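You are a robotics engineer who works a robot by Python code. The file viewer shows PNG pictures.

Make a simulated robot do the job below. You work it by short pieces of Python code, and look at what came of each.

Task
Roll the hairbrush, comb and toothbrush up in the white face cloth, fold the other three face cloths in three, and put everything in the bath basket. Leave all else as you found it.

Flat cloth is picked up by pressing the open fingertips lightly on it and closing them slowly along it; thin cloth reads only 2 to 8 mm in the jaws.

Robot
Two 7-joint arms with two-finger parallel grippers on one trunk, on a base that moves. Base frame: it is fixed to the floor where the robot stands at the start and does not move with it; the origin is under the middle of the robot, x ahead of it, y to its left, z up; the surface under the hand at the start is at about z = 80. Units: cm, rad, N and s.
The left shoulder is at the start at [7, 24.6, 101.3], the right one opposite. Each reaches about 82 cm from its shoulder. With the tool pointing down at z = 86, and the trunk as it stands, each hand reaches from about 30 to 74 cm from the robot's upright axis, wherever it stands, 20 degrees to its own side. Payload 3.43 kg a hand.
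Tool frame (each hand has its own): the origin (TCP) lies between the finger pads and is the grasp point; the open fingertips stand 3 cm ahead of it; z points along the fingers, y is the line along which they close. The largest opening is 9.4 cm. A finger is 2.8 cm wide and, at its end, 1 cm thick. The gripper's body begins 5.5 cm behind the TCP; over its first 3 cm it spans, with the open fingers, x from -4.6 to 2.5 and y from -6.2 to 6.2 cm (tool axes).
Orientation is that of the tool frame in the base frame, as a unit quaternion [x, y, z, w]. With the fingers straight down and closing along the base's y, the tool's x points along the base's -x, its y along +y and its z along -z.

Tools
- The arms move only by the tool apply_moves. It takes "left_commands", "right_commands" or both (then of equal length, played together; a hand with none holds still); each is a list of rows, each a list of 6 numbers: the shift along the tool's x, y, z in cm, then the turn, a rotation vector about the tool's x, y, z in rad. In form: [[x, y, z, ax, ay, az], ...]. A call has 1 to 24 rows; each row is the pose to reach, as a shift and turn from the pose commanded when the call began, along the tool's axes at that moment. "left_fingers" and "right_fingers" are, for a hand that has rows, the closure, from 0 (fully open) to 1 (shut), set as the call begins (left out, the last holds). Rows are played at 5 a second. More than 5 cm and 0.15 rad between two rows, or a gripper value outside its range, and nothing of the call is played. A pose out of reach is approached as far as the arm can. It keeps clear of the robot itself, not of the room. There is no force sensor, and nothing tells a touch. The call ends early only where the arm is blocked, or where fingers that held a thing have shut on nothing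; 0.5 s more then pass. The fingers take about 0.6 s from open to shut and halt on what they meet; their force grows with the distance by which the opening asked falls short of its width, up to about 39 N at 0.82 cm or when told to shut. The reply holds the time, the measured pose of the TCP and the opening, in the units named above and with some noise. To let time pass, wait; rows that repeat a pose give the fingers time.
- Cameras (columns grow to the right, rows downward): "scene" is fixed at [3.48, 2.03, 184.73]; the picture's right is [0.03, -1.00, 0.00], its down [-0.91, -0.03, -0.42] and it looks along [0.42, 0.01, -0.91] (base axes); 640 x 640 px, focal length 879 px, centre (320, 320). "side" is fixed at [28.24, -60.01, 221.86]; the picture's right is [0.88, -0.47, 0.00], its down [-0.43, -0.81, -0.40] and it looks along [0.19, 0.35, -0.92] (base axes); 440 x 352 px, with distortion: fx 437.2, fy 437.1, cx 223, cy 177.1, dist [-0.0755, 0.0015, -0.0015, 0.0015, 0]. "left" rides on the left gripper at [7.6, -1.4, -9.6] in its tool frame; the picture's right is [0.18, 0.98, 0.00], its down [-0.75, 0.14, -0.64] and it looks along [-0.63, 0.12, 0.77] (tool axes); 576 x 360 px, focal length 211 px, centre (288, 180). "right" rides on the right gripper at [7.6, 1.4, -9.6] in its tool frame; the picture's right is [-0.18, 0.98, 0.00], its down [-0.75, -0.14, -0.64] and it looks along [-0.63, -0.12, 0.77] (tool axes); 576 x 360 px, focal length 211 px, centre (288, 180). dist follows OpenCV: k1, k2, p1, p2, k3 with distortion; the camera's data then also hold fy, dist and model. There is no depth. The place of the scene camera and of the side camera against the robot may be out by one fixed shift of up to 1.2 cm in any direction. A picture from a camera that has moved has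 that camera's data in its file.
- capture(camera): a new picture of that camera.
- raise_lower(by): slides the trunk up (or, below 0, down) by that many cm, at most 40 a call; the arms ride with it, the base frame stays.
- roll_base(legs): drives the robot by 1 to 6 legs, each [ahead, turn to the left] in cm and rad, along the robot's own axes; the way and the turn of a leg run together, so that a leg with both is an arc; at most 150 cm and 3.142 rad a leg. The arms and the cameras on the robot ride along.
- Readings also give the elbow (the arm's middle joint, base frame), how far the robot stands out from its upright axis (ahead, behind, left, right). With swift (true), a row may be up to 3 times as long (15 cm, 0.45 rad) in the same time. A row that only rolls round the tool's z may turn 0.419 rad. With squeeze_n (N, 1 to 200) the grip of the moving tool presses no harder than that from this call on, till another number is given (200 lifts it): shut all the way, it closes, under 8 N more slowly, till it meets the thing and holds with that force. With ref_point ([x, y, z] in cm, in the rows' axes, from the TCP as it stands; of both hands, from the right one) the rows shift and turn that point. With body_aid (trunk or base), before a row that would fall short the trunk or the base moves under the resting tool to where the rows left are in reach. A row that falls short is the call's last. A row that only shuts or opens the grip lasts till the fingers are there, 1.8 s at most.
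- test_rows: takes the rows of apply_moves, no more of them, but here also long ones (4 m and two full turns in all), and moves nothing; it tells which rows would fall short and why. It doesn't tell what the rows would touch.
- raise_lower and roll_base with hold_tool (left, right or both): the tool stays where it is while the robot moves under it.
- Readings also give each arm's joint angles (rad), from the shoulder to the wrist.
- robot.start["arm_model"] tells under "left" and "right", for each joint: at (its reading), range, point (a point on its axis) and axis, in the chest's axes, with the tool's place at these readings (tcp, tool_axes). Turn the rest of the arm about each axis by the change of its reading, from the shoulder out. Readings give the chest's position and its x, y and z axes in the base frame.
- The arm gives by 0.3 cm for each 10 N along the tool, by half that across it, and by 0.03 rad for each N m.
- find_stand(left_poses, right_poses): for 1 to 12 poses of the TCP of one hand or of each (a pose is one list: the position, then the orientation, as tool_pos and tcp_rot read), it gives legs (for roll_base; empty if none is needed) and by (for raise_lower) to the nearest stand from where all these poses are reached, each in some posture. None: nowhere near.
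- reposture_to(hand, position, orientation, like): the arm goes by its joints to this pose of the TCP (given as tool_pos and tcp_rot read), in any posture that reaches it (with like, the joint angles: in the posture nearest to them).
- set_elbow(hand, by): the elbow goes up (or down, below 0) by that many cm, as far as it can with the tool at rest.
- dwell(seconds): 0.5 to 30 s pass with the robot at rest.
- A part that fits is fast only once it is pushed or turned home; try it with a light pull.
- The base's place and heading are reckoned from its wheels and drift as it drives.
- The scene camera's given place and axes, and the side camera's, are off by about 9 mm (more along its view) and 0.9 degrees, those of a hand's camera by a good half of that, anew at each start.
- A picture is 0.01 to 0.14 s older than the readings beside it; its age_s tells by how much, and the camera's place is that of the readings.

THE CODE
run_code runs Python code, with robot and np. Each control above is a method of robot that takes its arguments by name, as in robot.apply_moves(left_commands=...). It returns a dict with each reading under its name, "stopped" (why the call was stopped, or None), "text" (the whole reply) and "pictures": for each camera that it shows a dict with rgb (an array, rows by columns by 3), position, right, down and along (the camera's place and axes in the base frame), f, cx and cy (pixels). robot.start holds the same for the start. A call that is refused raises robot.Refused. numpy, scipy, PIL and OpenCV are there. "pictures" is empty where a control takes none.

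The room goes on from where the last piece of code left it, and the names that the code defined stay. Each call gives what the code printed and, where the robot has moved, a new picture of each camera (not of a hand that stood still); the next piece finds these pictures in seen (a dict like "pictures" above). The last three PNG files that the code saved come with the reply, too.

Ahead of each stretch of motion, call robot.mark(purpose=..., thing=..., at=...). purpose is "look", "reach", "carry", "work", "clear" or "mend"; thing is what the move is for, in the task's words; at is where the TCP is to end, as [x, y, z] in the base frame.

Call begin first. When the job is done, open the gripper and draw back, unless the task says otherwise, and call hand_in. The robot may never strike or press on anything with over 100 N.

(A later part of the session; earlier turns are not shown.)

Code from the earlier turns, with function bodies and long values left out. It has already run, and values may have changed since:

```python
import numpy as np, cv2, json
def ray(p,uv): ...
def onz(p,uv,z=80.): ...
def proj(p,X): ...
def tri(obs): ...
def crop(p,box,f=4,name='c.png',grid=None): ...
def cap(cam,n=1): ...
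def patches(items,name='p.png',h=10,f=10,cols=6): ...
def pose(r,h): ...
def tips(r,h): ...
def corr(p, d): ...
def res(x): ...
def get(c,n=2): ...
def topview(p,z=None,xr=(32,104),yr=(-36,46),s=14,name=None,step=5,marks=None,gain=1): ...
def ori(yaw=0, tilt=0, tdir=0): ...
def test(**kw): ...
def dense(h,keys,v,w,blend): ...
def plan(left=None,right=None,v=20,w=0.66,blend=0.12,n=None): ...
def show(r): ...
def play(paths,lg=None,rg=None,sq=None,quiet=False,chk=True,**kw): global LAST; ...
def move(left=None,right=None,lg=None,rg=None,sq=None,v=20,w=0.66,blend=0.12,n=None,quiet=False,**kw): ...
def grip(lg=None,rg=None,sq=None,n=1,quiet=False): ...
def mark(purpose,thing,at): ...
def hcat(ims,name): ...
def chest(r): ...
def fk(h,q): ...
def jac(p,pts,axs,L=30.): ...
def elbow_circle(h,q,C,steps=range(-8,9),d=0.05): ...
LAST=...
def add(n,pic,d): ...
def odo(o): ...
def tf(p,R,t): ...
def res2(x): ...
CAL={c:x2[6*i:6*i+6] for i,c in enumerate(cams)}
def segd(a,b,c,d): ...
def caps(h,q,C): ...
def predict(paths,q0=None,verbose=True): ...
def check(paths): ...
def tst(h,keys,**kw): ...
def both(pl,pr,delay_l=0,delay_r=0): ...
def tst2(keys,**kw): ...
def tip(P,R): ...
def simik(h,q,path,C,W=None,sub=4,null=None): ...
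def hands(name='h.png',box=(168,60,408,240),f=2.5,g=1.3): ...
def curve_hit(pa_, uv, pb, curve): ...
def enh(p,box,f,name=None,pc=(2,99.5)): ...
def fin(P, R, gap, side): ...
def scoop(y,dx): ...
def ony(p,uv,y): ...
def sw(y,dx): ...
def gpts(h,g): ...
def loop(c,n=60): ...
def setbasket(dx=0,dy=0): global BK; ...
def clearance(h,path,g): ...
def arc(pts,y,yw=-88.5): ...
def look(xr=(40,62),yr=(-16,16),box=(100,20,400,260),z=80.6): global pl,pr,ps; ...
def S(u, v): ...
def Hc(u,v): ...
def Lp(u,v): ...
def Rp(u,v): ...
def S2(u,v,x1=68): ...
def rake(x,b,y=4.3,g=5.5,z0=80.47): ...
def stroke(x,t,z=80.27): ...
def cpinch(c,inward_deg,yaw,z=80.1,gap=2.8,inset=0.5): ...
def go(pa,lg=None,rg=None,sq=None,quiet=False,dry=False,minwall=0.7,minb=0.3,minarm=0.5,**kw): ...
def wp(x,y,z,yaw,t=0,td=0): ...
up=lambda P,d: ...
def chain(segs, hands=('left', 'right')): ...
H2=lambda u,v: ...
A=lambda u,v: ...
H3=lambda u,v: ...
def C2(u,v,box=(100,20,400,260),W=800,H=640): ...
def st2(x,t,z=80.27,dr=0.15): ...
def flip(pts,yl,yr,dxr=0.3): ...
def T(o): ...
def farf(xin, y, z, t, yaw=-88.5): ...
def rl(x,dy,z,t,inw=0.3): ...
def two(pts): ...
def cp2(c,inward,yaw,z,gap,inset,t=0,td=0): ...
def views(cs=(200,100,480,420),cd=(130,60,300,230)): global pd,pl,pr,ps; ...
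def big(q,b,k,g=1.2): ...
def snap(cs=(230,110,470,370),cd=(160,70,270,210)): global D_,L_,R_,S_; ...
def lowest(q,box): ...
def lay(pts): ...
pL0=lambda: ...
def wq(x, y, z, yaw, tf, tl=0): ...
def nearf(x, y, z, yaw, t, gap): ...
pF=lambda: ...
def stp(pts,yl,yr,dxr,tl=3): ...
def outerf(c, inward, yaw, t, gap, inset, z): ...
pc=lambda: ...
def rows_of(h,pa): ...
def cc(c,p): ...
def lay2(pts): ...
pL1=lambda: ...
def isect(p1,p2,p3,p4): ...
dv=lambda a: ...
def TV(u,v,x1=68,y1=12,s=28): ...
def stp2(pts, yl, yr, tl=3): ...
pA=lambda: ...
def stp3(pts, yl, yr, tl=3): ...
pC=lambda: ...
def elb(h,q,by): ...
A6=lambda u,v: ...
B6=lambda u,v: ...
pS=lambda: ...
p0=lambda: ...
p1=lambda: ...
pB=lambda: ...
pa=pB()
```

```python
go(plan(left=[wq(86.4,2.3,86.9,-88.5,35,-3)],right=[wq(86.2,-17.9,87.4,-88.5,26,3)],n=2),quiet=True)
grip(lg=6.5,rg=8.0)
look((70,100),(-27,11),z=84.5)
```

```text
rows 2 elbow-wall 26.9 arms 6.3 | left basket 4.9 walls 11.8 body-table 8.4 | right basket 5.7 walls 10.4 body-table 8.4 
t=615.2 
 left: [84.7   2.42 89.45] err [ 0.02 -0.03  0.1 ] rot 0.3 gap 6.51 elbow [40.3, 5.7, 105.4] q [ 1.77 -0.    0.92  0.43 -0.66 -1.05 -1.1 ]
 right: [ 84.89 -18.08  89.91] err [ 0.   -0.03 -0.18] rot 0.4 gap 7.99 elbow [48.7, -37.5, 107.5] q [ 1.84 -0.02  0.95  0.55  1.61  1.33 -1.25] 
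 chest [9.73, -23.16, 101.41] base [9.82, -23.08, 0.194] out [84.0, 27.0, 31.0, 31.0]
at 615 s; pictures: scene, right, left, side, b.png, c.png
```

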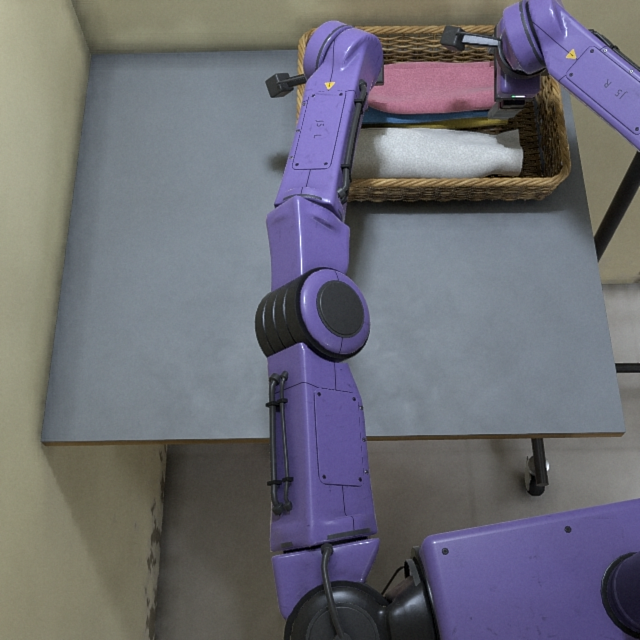

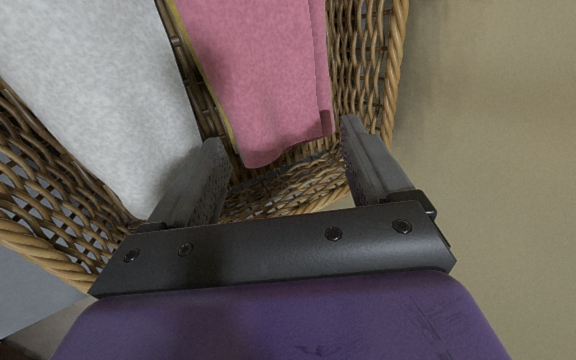

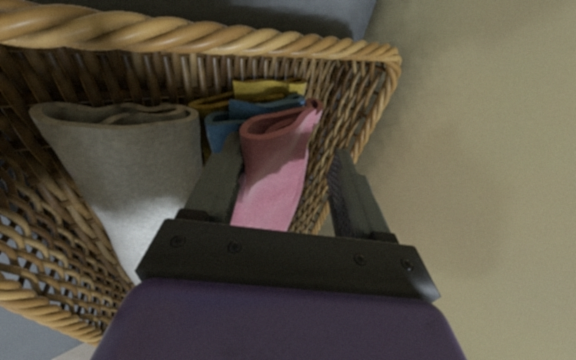

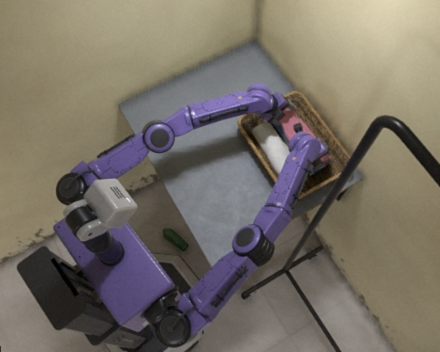

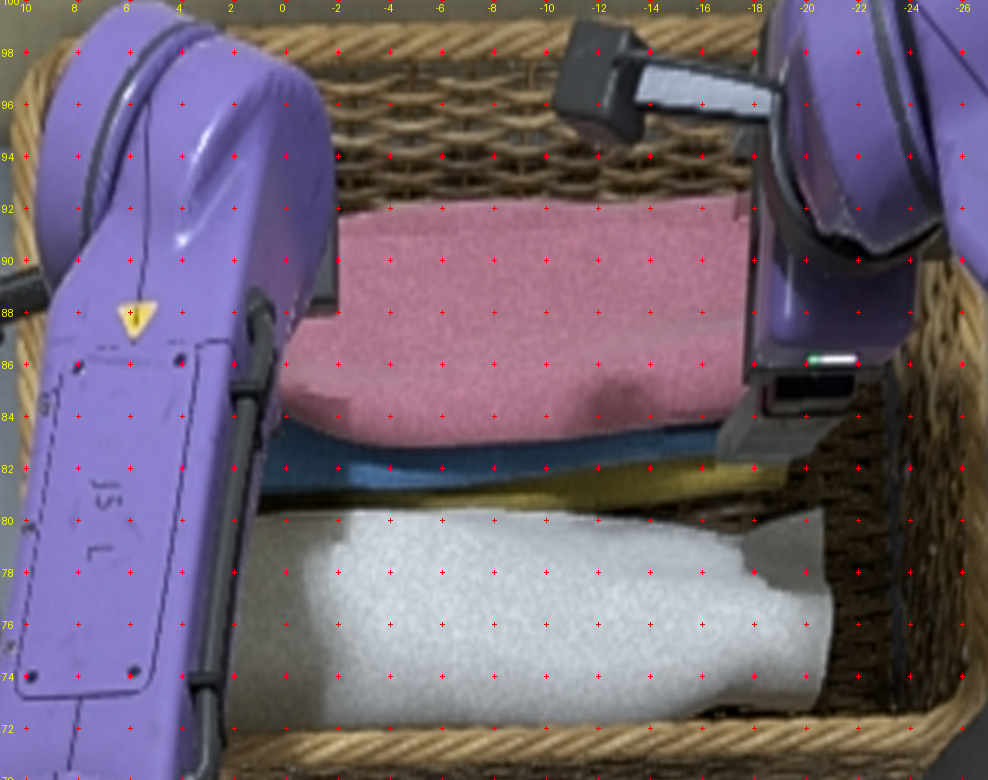

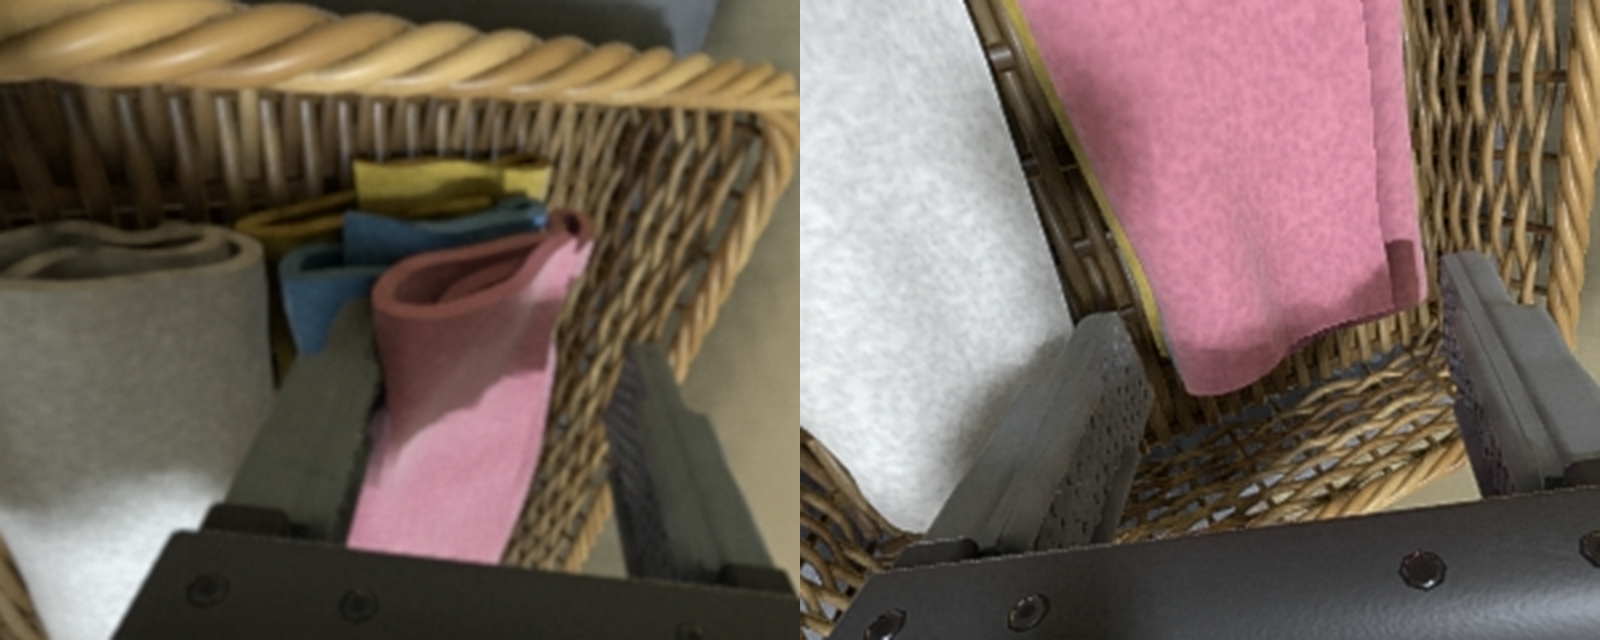

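```python
pa=plan(left=[wq(84.6,2.4,88.5,-88.5,37,-3),wq(81,3.5,92,-88.5,37,-3),wq(74,6,94.5,-88.5,32,-3),wq(64,9,96,-88.5,22,-3)],
        right=[wq(85,-18.1,89.6,-88.5,27,3),wq(81.5,-18.6,92.8,-88.5,27,3),wq(74,-19.5,95,-88.5,26,5),wq(64,-21,96,-88.5,22,8)],v=16)
go(pa,lg=9.4,rg=9.4,dry=True)
mark('clear','pink face cloth',pa['left'][-1][0])
n0=3
go({h:v[:n0] for h,v in pa.items()},quiet=True)
pl_mid,pr_mid=get('left',2),get('right',2)
go({h:v[n0:] for h,v in pa.items()},lg=9.4,rg=9.4)
look((70,100),(-27,11),z=84.5)
hcat([big(pl_mid,(130,30,400,230),3,1.5),big(pr_mid,(130,0,400,200),3,1.1)],'a.png')
```

```text
rows 10 elbow-wall 11.5 arms 6.6 | left basket 4.3 walls 9.4 body-table 7.1 | right basket 5.3 walls 9.7 body-table 9.0 
rows 3 elbow-wall 20.5 arms 6.6 | left basket 4.7 walls 10.6 body-table 7.9 | right basket 5.7 walls 10.3 body-table 9.3 
rows 7 elbow-wall 10.9 arms 9.3 | left basket 4.3 walls 15.9 body-table 12.2 | right basket 5.3 walls 16.1 body-table 14.1 
t=620.0 
 left: [62.91  9.12 98.87] err [ 0.03 -0.03  0.09] rot 0.2 gap 9.4 elbow [24.3, 21.4, 119.6] q [ 2.5   0.66  0.74  1.63 -0.67 -1.23 -0.75]
 right: [ 62.88 -21.38  98.68] err [ 0.    0.03 -0.07] rot 0.2 gap 9.4 elbow [41.5, -53.9, 121.0] q [ 2.46  0.5   0.98  1.81  1.59  1.31 -0.66] 
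 chest [9.72, -23.15, 101.5] base [9.82, -23.08, 0.194] out [65.0, 27.0, 49.0, 44.0]
at 620 s; pictures: scene, right, left, side, b.png, c.png, a.png
```

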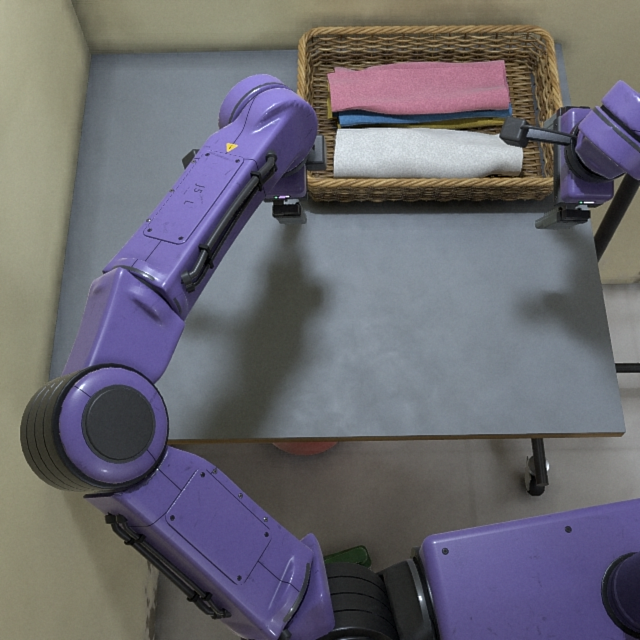

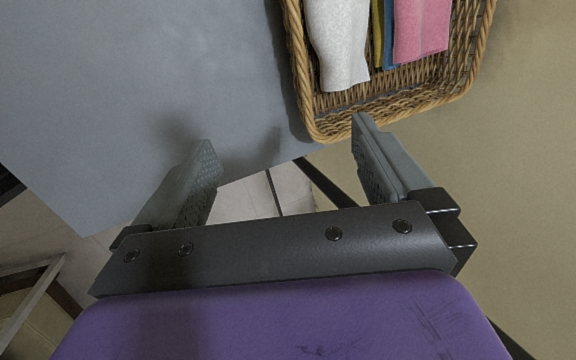

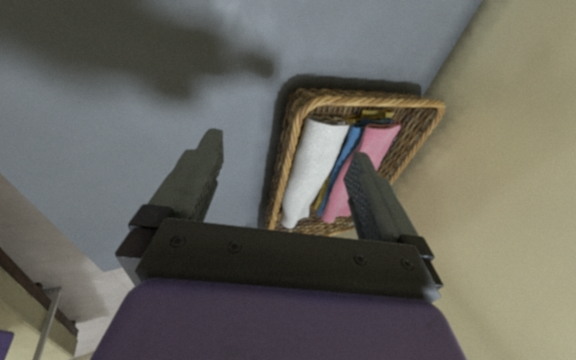

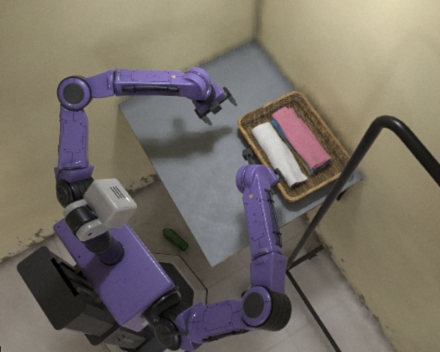

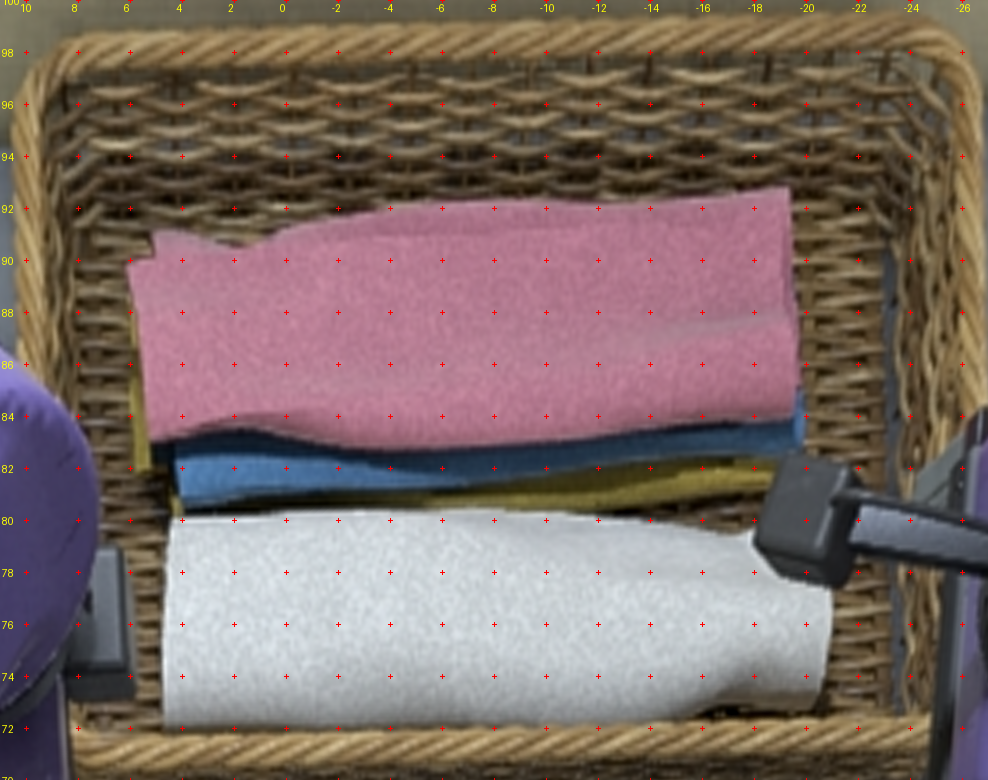

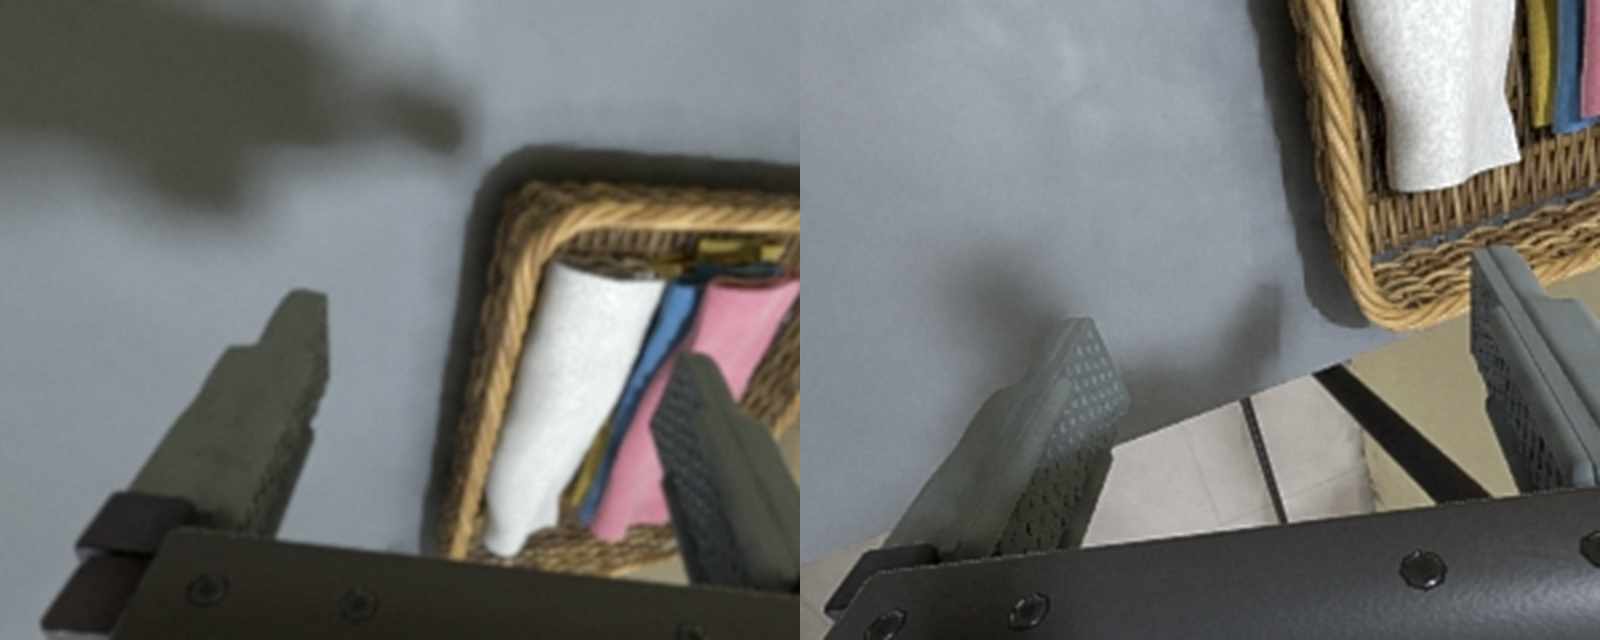

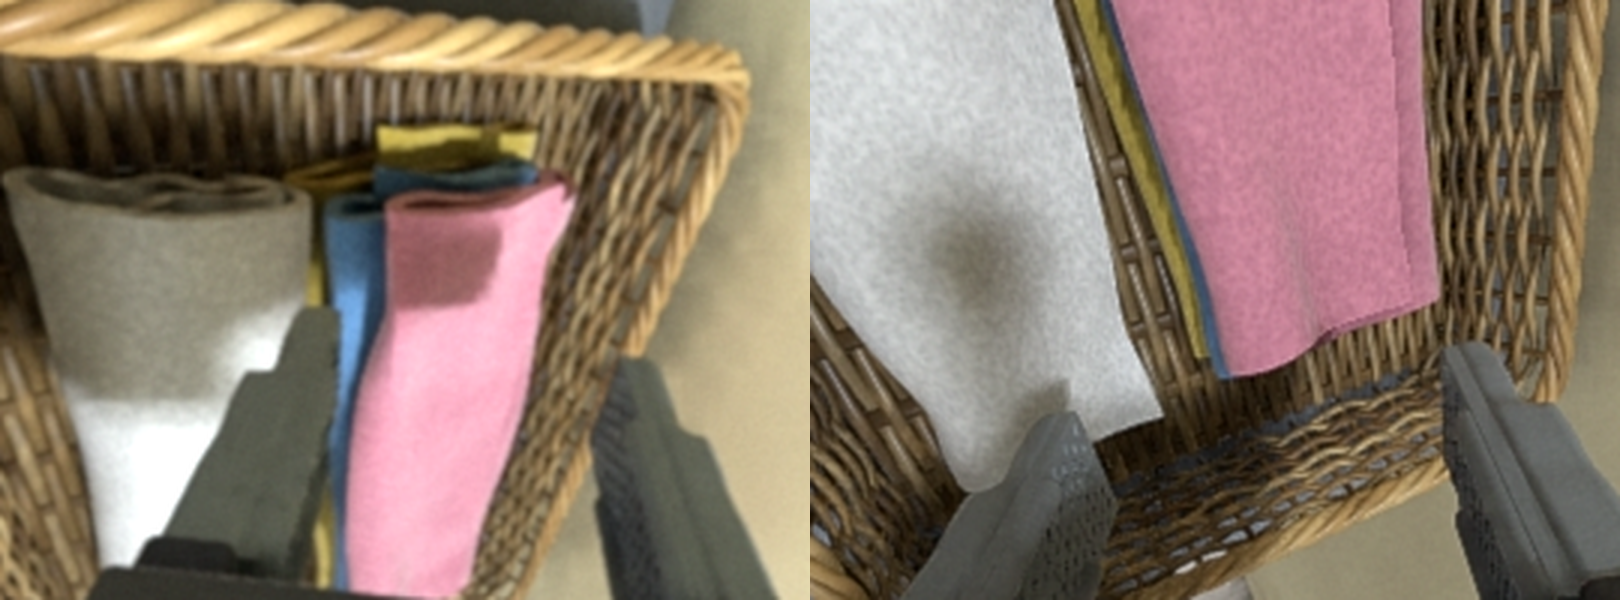

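```python
p_a=get('scene',4)
r=robot.dwell(seconds=3)
ps=get('scene',4);pd=get('side',4);pl=get('left',4);pr=get('right',4)
d_=np.abs(ps['rgb'].astype(float)-p_a['rgb'].astype(float))[40:190,310:540].mean(2);print('change in basket: mean %.1f, share over 25: %.4f'%(d_.mean(),(d_>25).mean()))
hcat([big(ps,(290,15,580,215),3.4,1.1),big(pd,(230,82,370,212),5.2,1.1)],'a.png')
hcat([big(pl,(265,80,455,240),4.4,1.3),big(pr,(275,0,505,150),4,1.2)],'b.png')
```

```text
change in basket: mean 0.9, share over 25: 0.0000
at 623 s; pictures: scene, side, a.png, b.png
```

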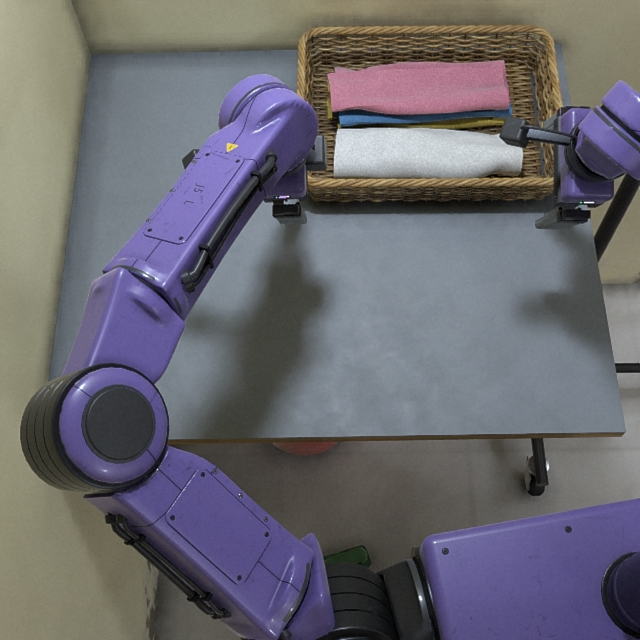

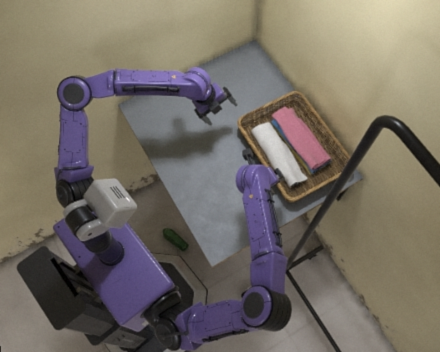

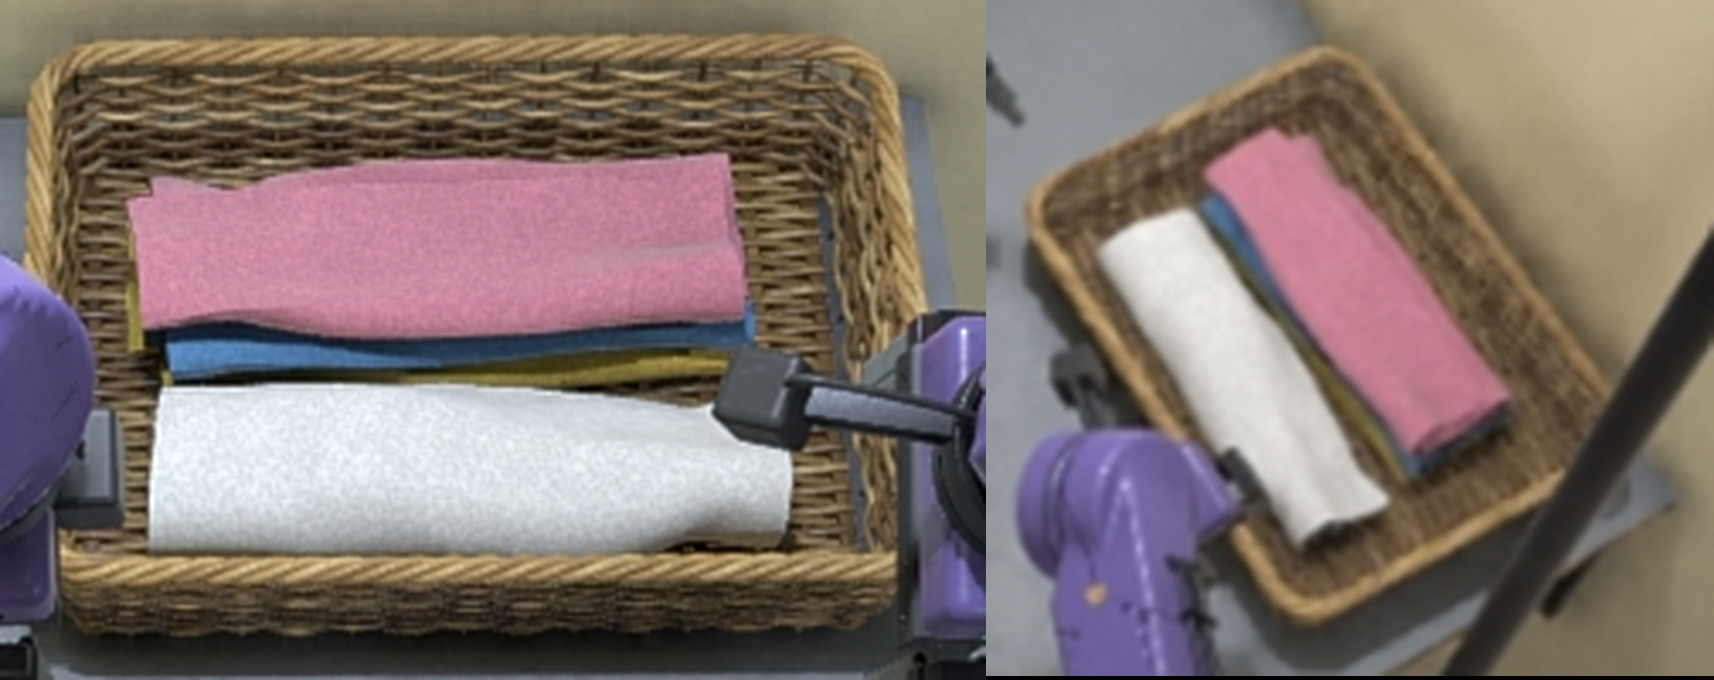

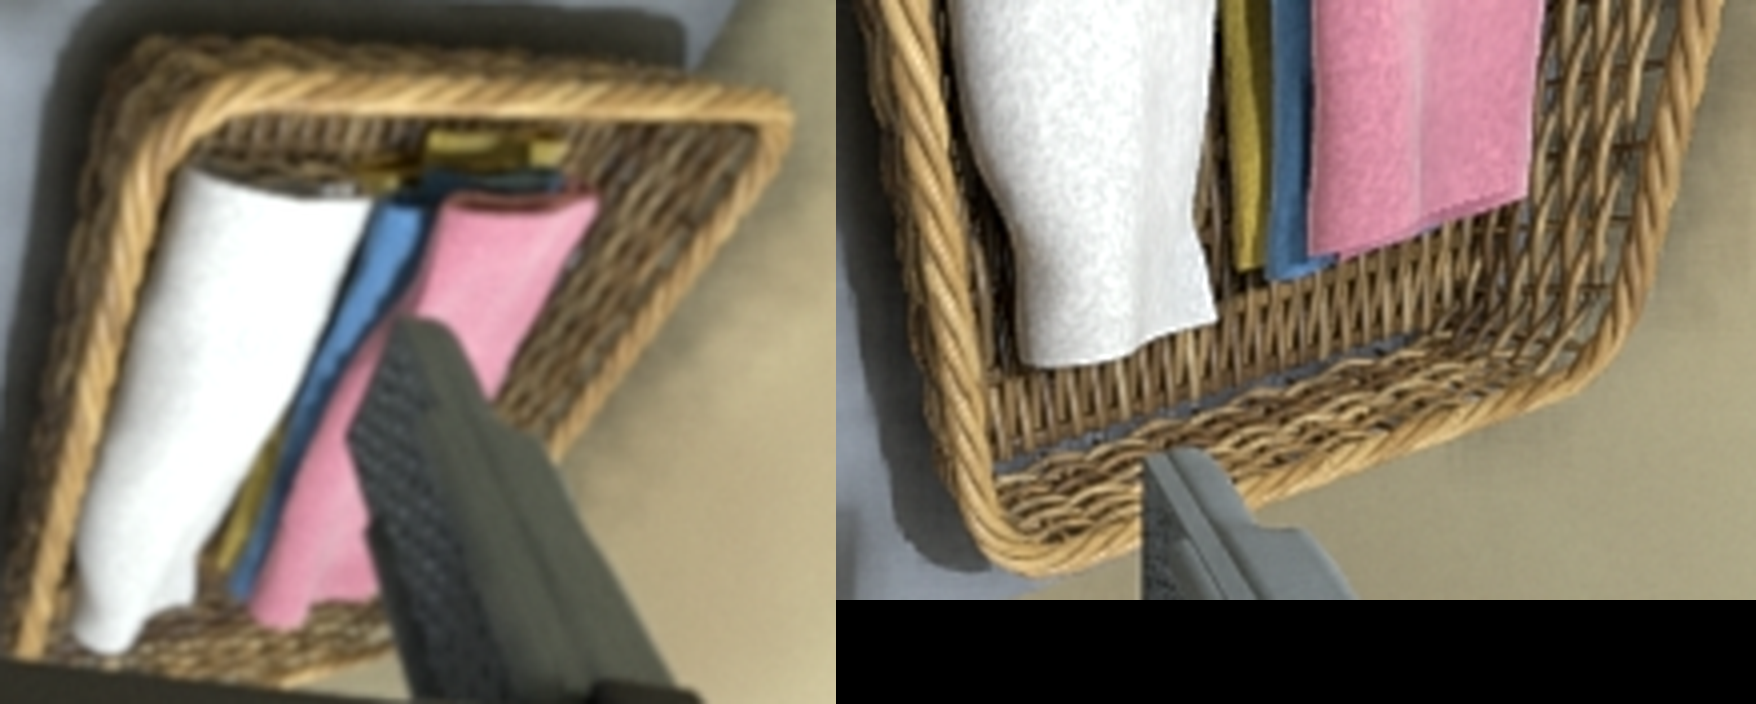

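```python
s0=robot.start['pictures']
hcat([big(s0['scene'],(0,0,640,640),1.1,1.1),big(s0['side'],(0,0,440,352),2,1.1)],'a.png')
hcat([big(ps,(0,0,640,640),1.1,1.1),big(pd,(0,0,440,352),2,1.1)],'b.png')
d0=cc('side',s0['side']) if False else corr(s0['side'],CAL['side'])
print(LAST['left_finger_gap'],LAST['right_finger_gap'])
```

```text
9.4 9.4
at 623 s; pictures: a.png, b.png
```

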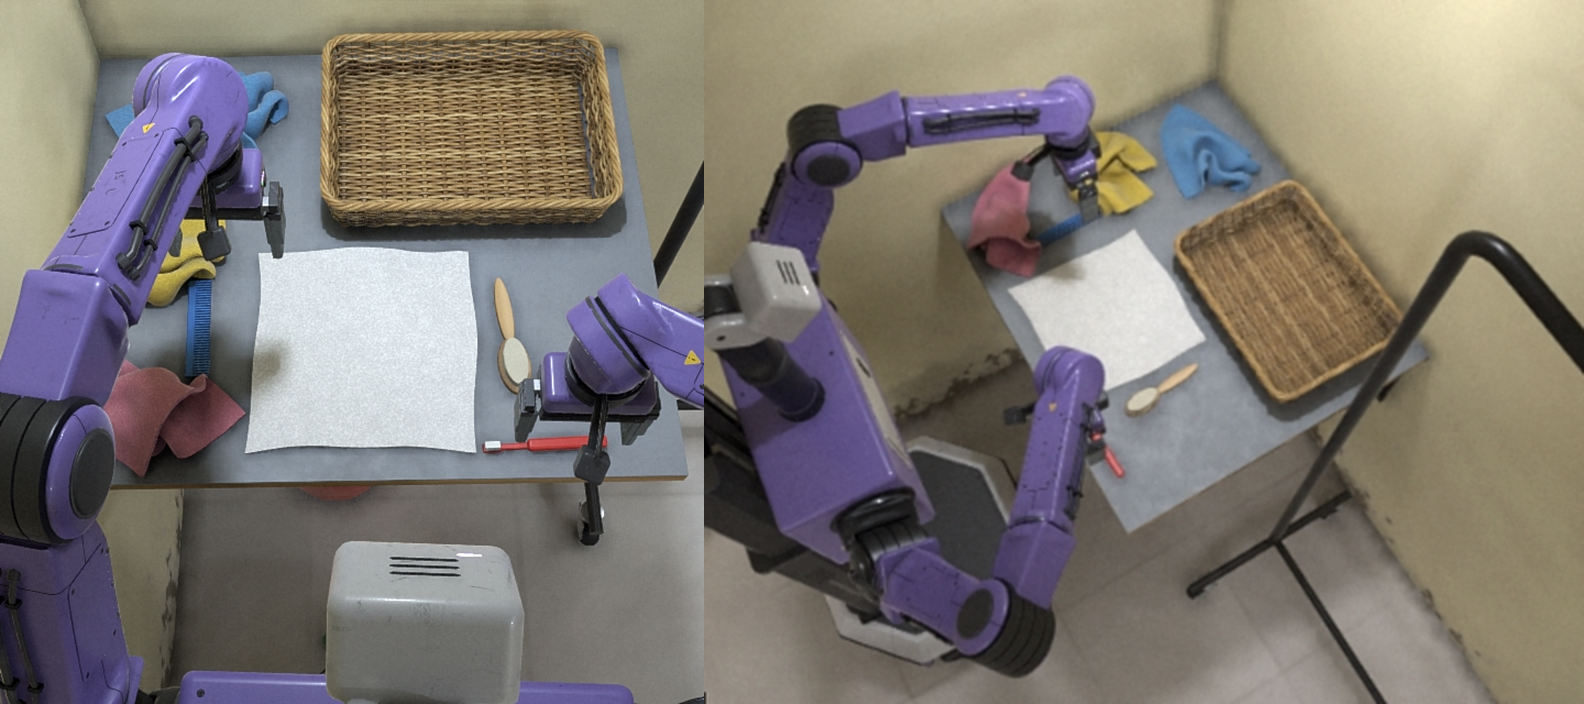

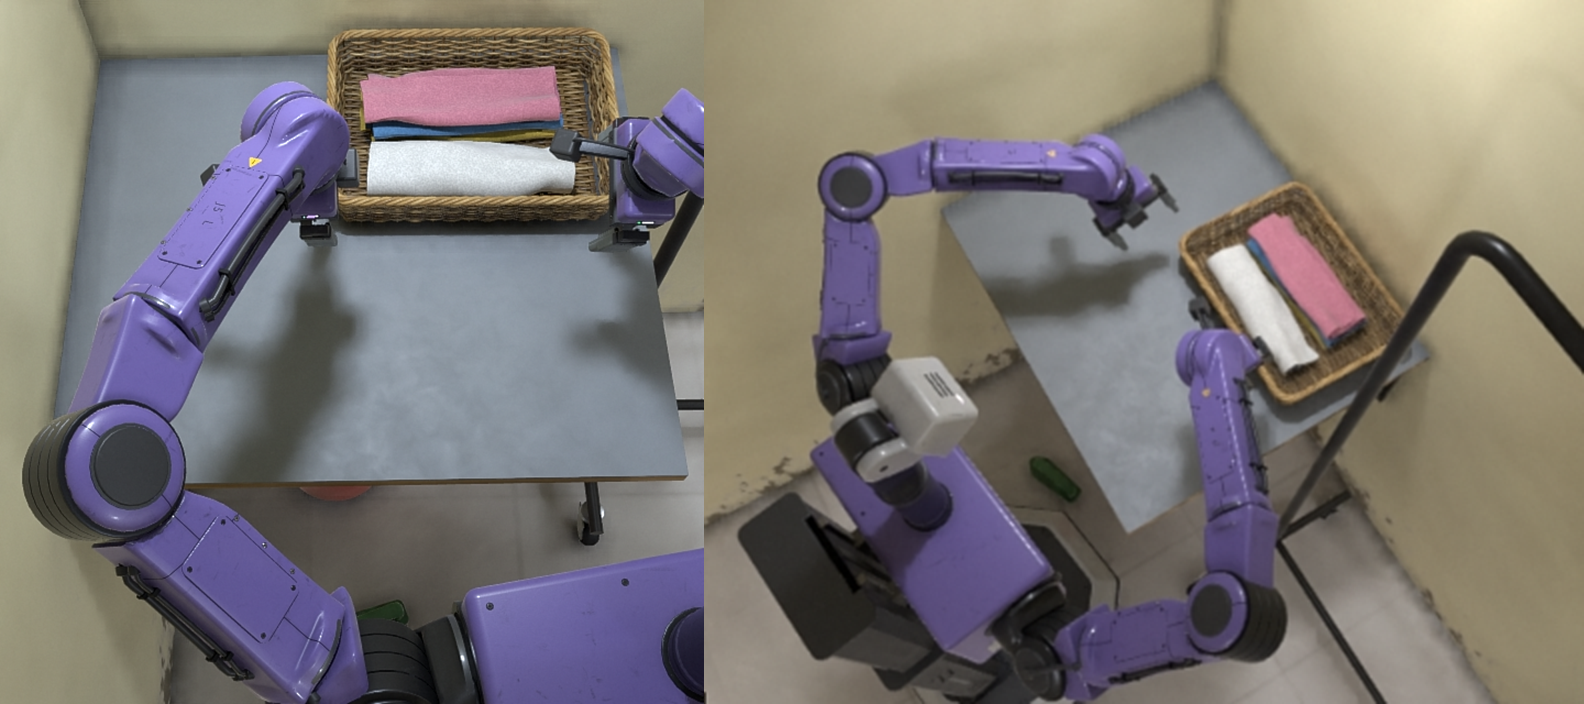

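Request:
hand_in()

```text
Handed in.
```

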